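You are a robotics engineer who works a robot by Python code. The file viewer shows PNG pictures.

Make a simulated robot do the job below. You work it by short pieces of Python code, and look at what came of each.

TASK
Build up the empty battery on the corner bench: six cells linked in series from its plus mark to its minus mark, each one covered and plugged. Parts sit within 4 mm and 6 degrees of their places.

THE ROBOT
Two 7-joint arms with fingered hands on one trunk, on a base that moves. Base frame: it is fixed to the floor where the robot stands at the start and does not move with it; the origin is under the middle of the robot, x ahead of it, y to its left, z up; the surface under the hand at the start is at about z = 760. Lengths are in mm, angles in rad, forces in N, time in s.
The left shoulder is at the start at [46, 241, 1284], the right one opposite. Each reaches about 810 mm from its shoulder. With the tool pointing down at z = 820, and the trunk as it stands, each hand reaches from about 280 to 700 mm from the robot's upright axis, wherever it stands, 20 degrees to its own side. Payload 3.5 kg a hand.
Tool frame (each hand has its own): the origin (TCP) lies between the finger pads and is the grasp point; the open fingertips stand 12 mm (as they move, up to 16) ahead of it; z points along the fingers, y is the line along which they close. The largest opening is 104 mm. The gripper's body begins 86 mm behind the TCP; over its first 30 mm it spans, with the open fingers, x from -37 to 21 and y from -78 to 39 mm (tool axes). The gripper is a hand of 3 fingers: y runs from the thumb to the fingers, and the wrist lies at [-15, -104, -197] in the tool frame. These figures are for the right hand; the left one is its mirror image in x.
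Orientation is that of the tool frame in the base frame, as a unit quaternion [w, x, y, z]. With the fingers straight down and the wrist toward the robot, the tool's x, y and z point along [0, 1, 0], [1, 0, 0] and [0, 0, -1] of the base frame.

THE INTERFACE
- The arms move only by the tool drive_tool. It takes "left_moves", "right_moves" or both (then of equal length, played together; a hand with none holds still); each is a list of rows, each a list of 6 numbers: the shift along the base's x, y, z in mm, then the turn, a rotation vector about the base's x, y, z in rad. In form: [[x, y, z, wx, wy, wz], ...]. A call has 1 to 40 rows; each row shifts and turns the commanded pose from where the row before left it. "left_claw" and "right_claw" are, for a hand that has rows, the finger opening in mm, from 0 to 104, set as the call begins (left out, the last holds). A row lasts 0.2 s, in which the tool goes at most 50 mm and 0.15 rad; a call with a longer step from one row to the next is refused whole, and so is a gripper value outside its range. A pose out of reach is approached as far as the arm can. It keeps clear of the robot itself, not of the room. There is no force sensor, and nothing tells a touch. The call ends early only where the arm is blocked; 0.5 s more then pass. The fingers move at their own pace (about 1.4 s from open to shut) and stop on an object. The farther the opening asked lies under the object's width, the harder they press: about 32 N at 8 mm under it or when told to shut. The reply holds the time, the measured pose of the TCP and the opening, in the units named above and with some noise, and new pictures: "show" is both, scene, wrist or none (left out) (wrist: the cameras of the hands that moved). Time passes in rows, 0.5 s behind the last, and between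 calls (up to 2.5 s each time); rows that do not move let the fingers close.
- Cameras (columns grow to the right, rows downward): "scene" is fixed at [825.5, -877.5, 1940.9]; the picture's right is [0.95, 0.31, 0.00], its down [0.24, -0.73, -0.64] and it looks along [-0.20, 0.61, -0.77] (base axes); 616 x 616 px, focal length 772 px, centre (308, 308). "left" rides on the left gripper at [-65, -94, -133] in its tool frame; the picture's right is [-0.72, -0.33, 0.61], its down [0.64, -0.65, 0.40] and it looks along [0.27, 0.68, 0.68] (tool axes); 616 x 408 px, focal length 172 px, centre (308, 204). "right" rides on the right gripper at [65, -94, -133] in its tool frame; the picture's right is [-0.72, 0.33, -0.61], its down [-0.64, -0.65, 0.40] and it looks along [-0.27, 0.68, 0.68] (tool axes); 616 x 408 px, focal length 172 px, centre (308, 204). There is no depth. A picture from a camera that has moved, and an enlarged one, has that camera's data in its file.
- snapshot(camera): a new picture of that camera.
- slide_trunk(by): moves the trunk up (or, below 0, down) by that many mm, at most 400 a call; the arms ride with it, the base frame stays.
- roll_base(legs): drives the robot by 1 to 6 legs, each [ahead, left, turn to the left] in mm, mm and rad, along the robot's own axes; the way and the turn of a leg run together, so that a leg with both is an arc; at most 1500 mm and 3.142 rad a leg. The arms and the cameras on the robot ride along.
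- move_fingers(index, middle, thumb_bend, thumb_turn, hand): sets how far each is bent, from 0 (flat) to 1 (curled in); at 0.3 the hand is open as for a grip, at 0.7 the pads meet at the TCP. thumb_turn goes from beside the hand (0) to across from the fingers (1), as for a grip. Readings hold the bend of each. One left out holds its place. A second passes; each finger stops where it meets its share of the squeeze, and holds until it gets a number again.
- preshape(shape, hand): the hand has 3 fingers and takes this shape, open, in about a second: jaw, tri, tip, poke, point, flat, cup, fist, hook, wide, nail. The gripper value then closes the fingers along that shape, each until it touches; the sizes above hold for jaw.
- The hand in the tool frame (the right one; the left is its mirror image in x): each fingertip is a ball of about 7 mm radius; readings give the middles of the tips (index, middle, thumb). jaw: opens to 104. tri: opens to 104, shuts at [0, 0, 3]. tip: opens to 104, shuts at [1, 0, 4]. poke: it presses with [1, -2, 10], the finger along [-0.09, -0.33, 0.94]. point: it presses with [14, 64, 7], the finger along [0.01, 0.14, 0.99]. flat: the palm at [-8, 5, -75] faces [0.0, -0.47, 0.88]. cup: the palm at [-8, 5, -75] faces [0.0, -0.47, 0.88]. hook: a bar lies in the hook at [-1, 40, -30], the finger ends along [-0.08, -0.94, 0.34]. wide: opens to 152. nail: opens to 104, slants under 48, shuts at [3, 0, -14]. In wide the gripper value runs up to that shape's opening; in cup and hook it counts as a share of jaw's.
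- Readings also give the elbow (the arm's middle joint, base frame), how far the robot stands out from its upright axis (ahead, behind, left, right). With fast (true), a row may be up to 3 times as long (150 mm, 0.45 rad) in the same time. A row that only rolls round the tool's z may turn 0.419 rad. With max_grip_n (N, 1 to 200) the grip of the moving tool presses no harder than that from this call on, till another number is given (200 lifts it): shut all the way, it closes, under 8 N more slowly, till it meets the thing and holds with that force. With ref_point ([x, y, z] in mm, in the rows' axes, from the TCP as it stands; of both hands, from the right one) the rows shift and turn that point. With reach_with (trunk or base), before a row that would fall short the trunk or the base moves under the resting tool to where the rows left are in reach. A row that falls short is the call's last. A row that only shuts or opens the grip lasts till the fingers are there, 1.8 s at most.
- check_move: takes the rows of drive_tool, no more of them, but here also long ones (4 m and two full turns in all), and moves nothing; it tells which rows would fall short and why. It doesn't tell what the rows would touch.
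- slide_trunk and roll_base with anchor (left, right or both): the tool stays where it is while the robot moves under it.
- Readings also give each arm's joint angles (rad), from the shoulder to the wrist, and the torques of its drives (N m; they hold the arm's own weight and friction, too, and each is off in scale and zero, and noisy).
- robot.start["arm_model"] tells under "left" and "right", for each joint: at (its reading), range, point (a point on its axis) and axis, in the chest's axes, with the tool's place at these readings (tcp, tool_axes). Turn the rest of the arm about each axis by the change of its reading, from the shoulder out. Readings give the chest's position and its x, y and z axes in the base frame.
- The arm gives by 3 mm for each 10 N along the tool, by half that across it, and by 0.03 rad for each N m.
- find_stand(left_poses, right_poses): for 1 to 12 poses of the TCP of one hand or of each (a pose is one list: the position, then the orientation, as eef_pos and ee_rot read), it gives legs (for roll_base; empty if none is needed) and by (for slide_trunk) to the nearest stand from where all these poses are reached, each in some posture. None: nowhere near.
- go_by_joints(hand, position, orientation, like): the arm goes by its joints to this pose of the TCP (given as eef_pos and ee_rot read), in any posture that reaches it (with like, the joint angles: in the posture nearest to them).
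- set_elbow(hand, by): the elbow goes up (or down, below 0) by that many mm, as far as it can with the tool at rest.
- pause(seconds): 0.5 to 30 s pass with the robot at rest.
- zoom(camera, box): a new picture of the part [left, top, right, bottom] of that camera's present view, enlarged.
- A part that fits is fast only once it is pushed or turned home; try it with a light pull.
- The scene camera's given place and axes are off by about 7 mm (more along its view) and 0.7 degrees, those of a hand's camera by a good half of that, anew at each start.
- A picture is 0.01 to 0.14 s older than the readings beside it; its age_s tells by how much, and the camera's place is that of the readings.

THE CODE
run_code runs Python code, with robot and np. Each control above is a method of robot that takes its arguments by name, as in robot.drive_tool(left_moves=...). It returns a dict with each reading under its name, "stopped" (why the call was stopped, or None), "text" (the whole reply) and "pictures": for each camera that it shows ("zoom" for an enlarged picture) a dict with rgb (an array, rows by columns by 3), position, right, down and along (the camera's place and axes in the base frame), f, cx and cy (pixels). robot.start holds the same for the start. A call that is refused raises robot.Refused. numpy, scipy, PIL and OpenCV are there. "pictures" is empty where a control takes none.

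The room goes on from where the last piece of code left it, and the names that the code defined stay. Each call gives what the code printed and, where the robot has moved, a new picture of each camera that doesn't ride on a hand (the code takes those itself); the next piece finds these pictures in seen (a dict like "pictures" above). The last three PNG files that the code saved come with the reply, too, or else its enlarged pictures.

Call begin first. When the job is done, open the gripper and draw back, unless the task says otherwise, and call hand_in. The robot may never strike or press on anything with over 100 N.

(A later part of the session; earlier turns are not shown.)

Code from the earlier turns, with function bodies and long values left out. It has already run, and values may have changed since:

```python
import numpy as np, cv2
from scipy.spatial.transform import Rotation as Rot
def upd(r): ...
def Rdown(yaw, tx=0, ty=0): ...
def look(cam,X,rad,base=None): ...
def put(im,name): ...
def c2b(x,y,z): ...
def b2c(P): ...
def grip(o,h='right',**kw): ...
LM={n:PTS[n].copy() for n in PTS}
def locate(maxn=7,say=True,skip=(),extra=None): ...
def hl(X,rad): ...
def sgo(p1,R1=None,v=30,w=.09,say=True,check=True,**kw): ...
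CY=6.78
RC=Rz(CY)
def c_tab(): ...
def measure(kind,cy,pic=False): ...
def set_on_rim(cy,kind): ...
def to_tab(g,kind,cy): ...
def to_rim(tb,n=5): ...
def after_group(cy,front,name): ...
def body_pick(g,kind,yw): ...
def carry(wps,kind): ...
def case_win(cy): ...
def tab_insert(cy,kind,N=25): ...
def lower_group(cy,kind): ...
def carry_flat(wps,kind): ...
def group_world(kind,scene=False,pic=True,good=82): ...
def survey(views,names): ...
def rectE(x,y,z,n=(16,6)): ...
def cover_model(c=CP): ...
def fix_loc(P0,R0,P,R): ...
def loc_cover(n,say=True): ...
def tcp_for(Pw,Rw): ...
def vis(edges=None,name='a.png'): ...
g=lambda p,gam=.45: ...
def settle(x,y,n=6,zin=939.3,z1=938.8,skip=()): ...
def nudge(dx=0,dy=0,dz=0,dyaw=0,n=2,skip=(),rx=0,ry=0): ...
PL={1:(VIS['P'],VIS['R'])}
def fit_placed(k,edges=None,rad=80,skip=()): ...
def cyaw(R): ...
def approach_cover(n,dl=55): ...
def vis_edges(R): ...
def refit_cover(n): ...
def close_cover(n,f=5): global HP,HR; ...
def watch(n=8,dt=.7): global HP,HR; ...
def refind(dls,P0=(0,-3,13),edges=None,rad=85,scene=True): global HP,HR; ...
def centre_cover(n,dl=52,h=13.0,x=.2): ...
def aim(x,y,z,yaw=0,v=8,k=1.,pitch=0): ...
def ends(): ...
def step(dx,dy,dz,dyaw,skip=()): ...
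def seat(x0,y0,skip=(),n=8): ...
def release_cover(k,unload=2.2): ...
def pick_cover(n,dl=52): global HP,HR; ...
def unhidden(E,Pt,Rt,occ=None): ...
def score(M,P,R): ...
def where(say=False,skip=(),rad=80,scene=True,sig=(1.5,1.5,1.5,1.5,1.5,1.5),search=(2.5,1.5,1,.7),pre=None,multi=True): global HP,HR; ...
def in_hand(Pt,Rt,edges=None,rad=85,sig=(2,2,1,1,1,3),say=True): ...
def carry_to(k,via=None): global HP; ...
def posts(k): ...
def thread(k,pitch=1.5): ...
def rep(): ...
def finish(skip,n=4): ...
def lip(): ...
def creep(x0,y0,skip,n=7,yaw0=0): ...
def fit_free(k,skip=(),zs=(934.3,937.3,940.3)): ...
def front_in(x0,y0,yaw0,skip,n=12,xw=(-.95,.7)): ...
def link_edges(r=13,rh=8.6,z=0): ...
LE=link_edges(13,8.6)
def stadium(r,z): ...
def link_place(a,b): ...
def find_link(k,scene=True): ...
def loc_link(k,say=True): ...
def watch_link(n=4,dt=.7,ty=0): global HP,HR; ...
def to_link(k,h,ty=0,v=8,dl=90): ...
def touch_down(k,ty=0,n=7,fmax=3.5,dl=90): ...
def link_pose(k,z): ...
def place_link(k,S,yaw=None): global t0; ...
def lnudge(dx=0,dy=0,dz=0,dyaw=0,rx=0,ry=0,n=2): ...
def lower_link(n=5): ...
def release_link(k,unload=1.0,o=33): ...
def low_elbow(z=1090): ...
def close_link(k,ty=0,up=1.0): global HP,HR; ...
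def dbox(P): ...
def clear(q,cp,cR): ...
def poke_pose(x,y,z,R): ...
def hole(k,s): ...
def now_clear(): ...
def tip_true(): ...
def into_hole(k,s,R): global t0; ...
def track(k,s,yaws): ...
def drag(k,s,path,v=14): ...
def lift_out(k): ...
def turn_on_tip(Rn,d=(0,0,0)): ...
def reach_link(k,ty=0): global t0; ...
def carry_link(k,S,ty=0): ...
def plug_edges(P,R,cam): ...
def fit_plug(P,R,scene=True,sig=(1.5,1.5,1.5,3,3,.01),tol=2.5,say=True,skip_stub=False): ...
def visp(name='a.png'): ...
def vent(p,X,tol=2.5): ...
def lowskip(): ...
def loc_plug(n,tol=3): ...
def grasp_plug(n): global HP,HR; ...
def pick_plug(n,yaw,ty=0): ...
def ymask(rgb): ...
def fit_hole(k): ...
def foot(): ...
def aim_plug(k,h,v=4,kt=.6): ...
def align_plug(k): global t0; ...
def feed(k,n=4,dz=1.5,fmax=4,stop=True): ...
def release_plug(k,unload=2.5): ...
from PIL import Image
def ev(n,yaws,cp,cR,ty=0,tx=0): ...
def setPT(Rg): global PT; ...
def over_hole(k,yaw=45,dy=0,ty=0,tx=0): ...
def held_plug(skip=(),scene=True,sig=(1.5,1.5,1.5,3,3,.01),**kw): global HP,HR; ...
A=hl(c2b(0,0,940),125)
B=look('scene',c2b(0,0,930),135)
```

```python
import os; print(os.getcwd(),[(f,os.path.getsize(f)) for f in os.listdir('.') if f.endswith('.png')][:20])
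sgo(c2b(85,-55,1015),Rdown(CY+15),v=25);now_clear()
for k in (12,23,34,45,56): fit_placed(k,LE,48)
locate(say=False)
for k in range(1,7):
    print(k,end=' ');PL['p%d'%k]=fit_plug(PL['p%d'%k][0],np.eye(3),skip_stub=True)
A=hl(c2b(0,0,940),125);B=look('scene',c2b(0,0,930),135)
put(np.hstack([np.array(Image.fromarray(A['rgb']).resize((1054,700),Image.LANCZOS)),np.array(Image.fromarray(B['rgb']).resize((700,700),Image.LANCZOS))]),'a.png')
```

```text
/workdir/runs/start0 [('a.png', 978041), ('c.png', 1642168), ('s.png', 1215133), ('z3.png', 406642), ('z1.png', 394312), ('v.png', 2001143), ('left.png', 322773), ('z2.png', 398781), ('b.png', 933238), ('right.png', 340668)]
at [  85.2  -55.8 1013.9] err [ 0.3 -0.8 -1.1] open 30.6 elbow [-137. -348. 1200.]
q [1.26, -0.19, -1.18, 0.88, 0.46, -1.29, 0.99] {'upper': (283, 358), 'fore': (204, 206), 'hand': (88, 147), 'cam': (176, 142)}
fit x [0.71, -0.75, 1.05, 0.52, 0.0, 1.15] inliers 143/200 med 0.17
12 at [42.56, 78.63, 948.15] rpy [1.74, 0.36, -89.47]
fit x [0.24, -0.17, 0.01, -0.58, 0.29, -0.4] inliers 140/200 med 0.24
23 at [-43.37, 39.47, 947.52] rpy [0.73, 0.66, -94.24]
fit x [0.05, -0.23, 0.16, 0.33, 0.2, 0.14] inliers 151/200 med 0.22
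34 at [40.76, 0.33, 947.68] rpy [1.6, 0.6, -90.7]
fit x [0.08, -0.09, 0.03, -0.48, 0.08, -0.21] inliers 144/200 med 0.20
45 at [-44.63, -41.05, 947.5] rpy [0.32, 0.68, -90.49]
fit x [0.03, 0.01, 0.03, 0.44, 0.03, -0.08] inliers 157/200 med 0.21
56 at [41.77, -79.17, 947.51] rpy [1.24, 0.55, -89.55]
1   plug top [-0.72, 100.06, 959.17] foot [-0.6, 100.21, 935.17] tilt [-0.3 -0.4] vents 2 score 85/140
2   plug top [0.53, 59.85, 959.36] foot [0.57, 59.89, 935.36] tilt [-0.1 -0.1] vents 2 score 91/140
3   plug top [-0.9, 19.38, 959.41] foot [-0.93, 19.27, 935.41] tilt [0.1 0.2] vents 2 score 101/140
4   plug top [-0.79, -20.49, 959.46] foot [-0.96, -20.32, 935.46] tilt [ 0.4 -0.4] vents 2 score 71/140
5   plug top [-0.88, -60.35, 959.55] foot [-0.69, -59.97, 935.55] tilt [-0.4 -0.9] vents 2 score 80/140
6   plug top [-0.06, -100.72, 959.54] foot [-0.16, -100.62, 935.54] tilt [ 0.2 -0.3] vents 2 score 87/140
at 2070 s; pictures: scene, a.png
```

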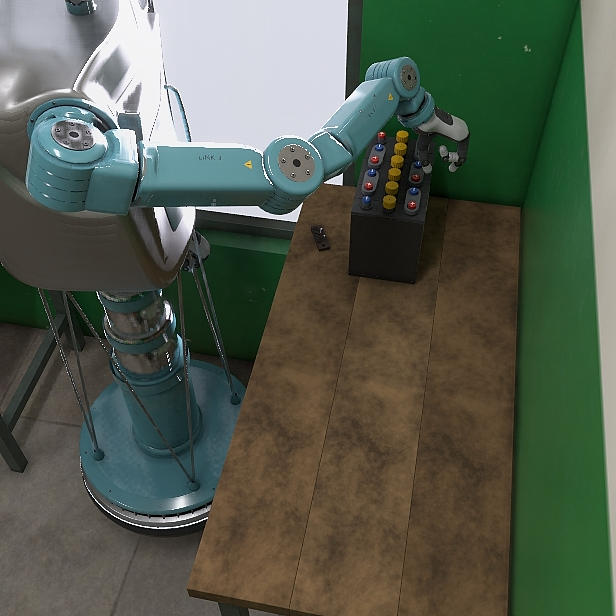

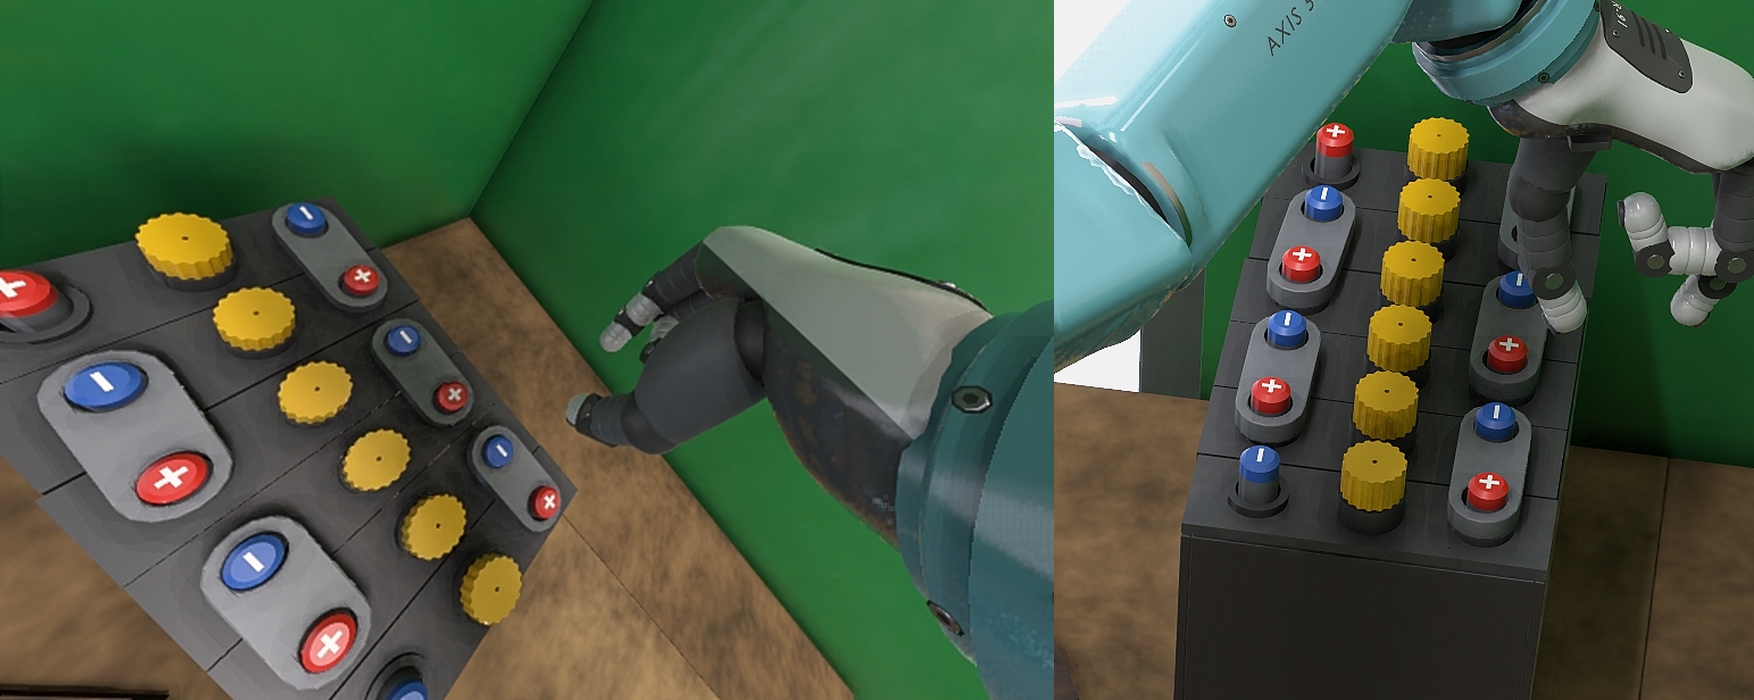

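```python
for n in sorted(LM): print(n,b2c(LM[n]).round(2).tolist())
for k,(a,b) in {12:('C1b','C2r'),23:('C2b','C3r'),34:('C3b','C4r'),45:('C4b','C5r'),56:('C5b','C6r')}.items():
    d=b2c(LM[b])-b2c(LM[a]);P,R=PL[k]
    print(k,'posts yaw %.1f'%np.degrees(np.arctan2(d[1],d[0])),'link yaw %.1f'%Rot.from_matrix(RC.T@R).as_euler('xyz',degrees=True)[2],'offset from the posts middle',(b2c(P)-(b2c(LM[a])+b2c(LM[b]))/2)[:2].round(2))
sgo(c2b(30,-15,1005),Rdown(CY+30),v=25);now_clear()
fit_placed(23,LE,48);vis(LE)
```

```text
C1b [43.16, 100.46, 955.75]
C1r [-42.84, 100.42, 955.75]
C2b [-41.49, 59.15, 955.75]
C2r [44.44, 58.99, 955.75]
C3b [40.87, 20.09, 955.75]
C3r [-45.08, 19.33, 955.75]
C4b [-44.63, -20.87, 955.75]
C4r [41.28, -19.46, 955.75]
C5b [41.03, -59.44, 955.75]
C5r [-44.9, -60.98, 955.75]
C6b [-42.89, -100.6, 955.75]
C6r [42.98, -99.23, 955.75]
12 posts yaw -88.2 link yaw -89.5 offset from the posts middle [-1.2 -1.1]
23 posts yaw -95.2 link yaw -94.2 offset from the posts middle [-0.1  0.2]
34 posts yaw -89.4 link yaw -90.7 offset from the posts middle [-0.3  0. ]
45 posts yaw -90.4 link yaw -90.5 offset from the posts middle [ 0.1 -0.1]
56 posts yaw -87.2 link yaw -89.5 offset from the posts middle [-0.2  0.2]
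at [  30.5  -14.2 1006.5] err [0.4 0.9 1.5] open 30.6 elbow [-130. -346. 1218.]
q [1.36, -0.18, -1.46, 0.99, 0.74, -1.16, 0.98] {'upper': (295, 352), 'fore': (199, 187), 'hand': (72, 133), 'cam': (172, 133)}
fit x [-0.39, -0.08, -0.3, 0.13, 0.09, 0.16] inliers 137/200 med 0.25
23 at [-43.41, 39.86, 947.23] rpy [0.86, 0.74, -94.08]
Traceback (most recent call last):
  File "code268", line 6, in <module>
    fit_placed(23,LE,48);vis(LE)
                         ~~~^^^^
  File "code119", line 14, in vis
    A=draw(M[0][0],e,VIS['P'],VIS['R'],s=1.4,gam=.6)
  File "code32", line 12, in draw
    for a,b in edges:
        ^^^
ValueError: too many values to unpack (expected 2)
at 2071 s; pictures: scene, 10154_zoom.png, 10155_zoom.png, 10156_zoom.png
```

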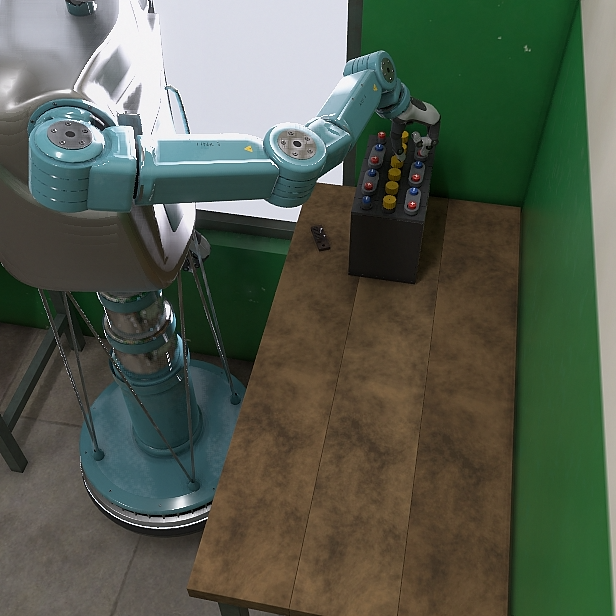

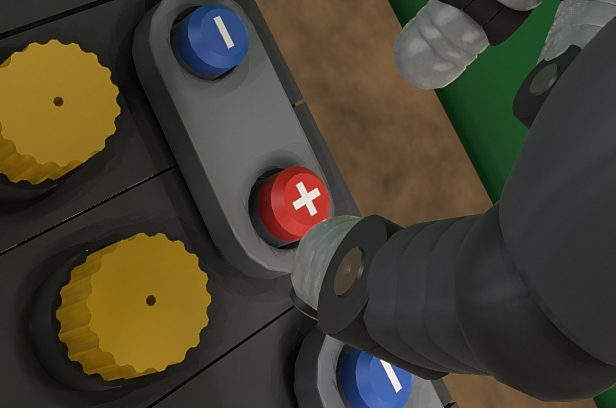

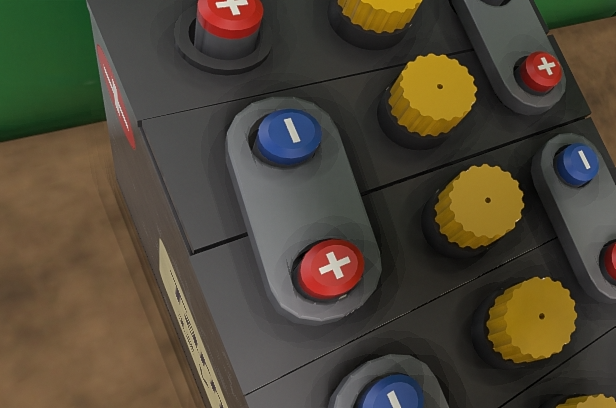

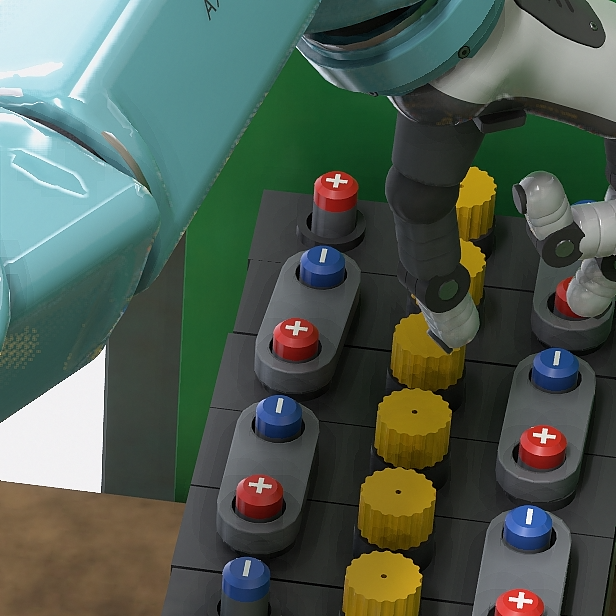

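```python
sgo(c2b(35,-80,1035),v=25)
sgo(c2b(40,-300,1010),Rdown(CY+20),v=40);low_elbow(1110)
sgo(c2b(20,-470,930),Rdown(CY-10),v=40);low_elbow(1090)
upd(robot.preshape(shape='jaw',hand='right'));grip(90,max_grip_n=200)
upd(robot.pause(seconds=3));now_clear()
B=look('scene',c2b(0,0,930),135)
D=look('scene',c2b(-150,-35,765),70)
now=robot.snapshot(camera='scene')['pictures']['scene']['rgb'];st=robot.start['pictures']['scene']['rgb']
put(np.array(Image.fromarray(B['rgb']).resize((1000,1000),Image.LANCZOS)),'a.png')
cr=lambda im:np.array(Image.fromarray(im[110:310,280:480]).resize((700,700),Image.LANCZOS))
put(np.hstack([cr(st),cr(now)]),'b.png')
```

```text
at [  35.2  -79.9 1034.9] err [ 0.2  0.1 -0.1] open 30.6 elbow [ -96. -419. 1234.]
at [  38.7 -301.8 1009.6] err [-1.  -1.9 -0.4] open 30.6 elbow [-121. -623. 1227.]
at [  19.  -469.8  931.6] err [-1.   0.1  1.6] open 30.6 elbow [-253. -694. 1110.]
open 89.7 [[6.2, 53.3, 4.5], [-10.7, 51.6, 3.8], [0.4, -53.2, 2.8]] [0.35, 0.35, 0.36, 0.98]
q [0.32, 0.84, -0.54, 2.08, 0.27, -1.47, 1.13] {'upper': (526, 482), 'fore': (337, 314), 'hand': (315, 213), 'cam': (257, 322)}
at 2085 s; pictures: scene, a.png, b.png
```

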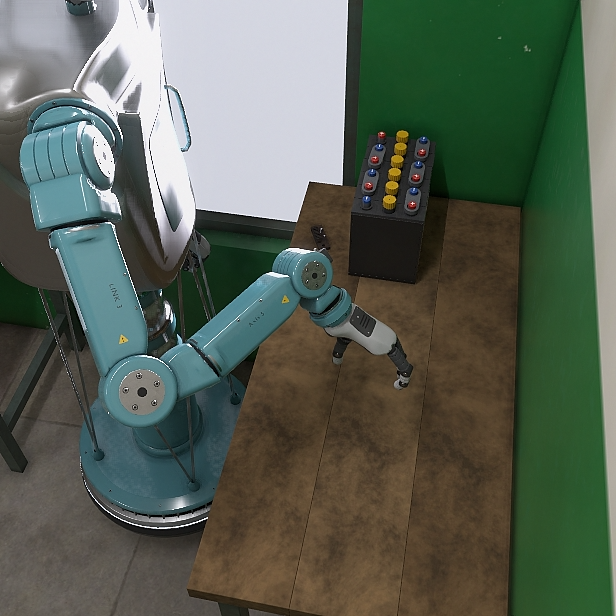

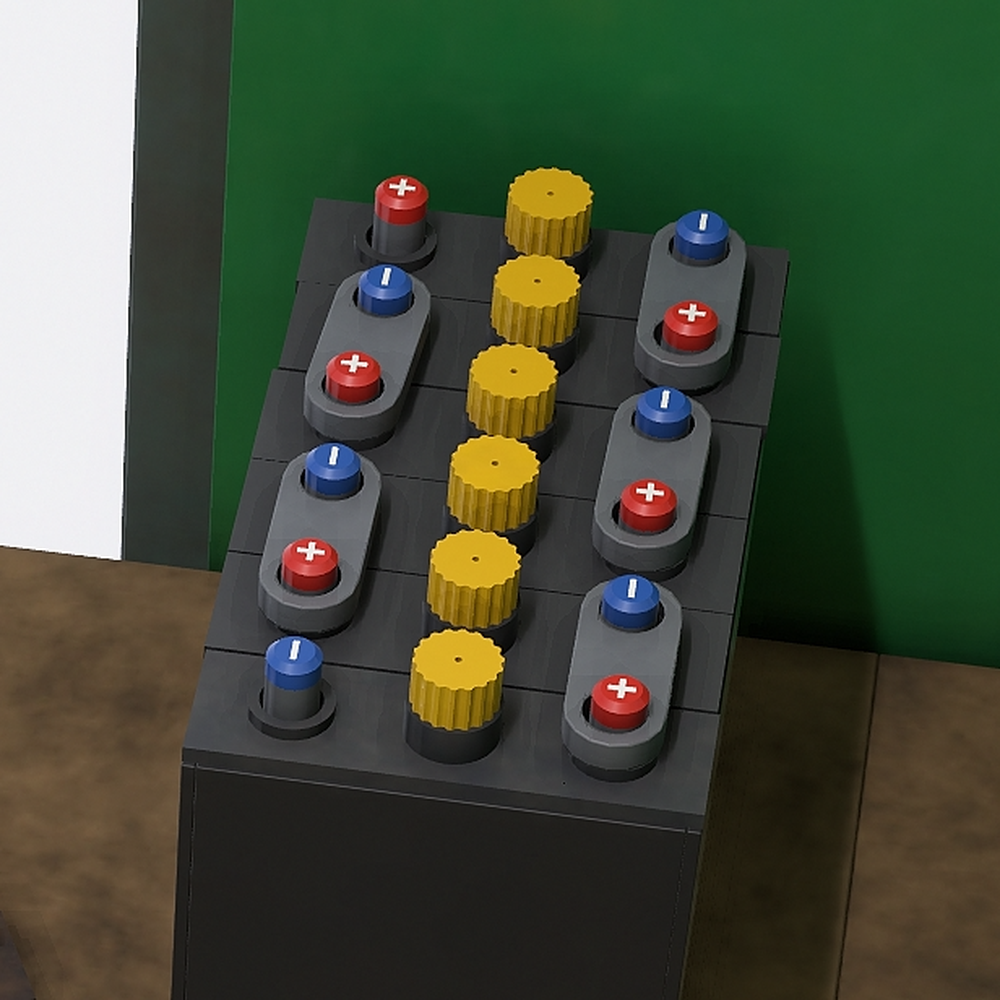

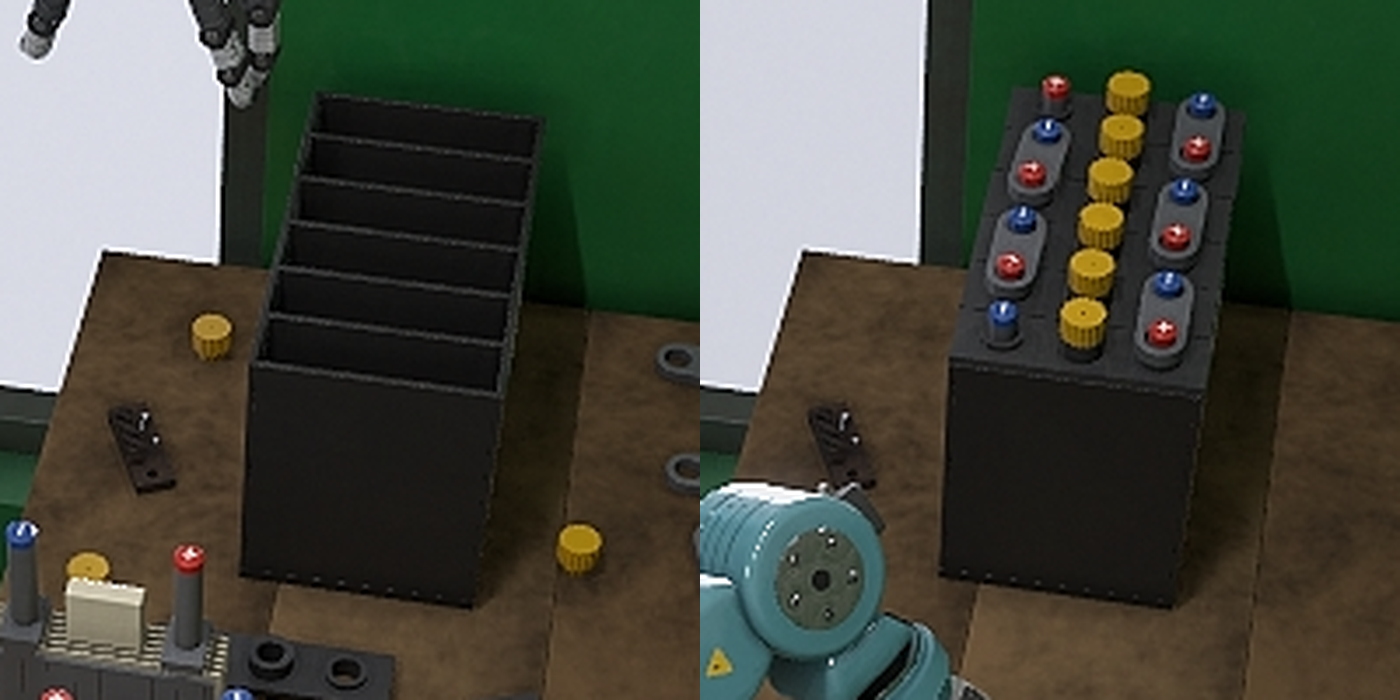

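Request:
hand_in()

```text
Handed in.
```

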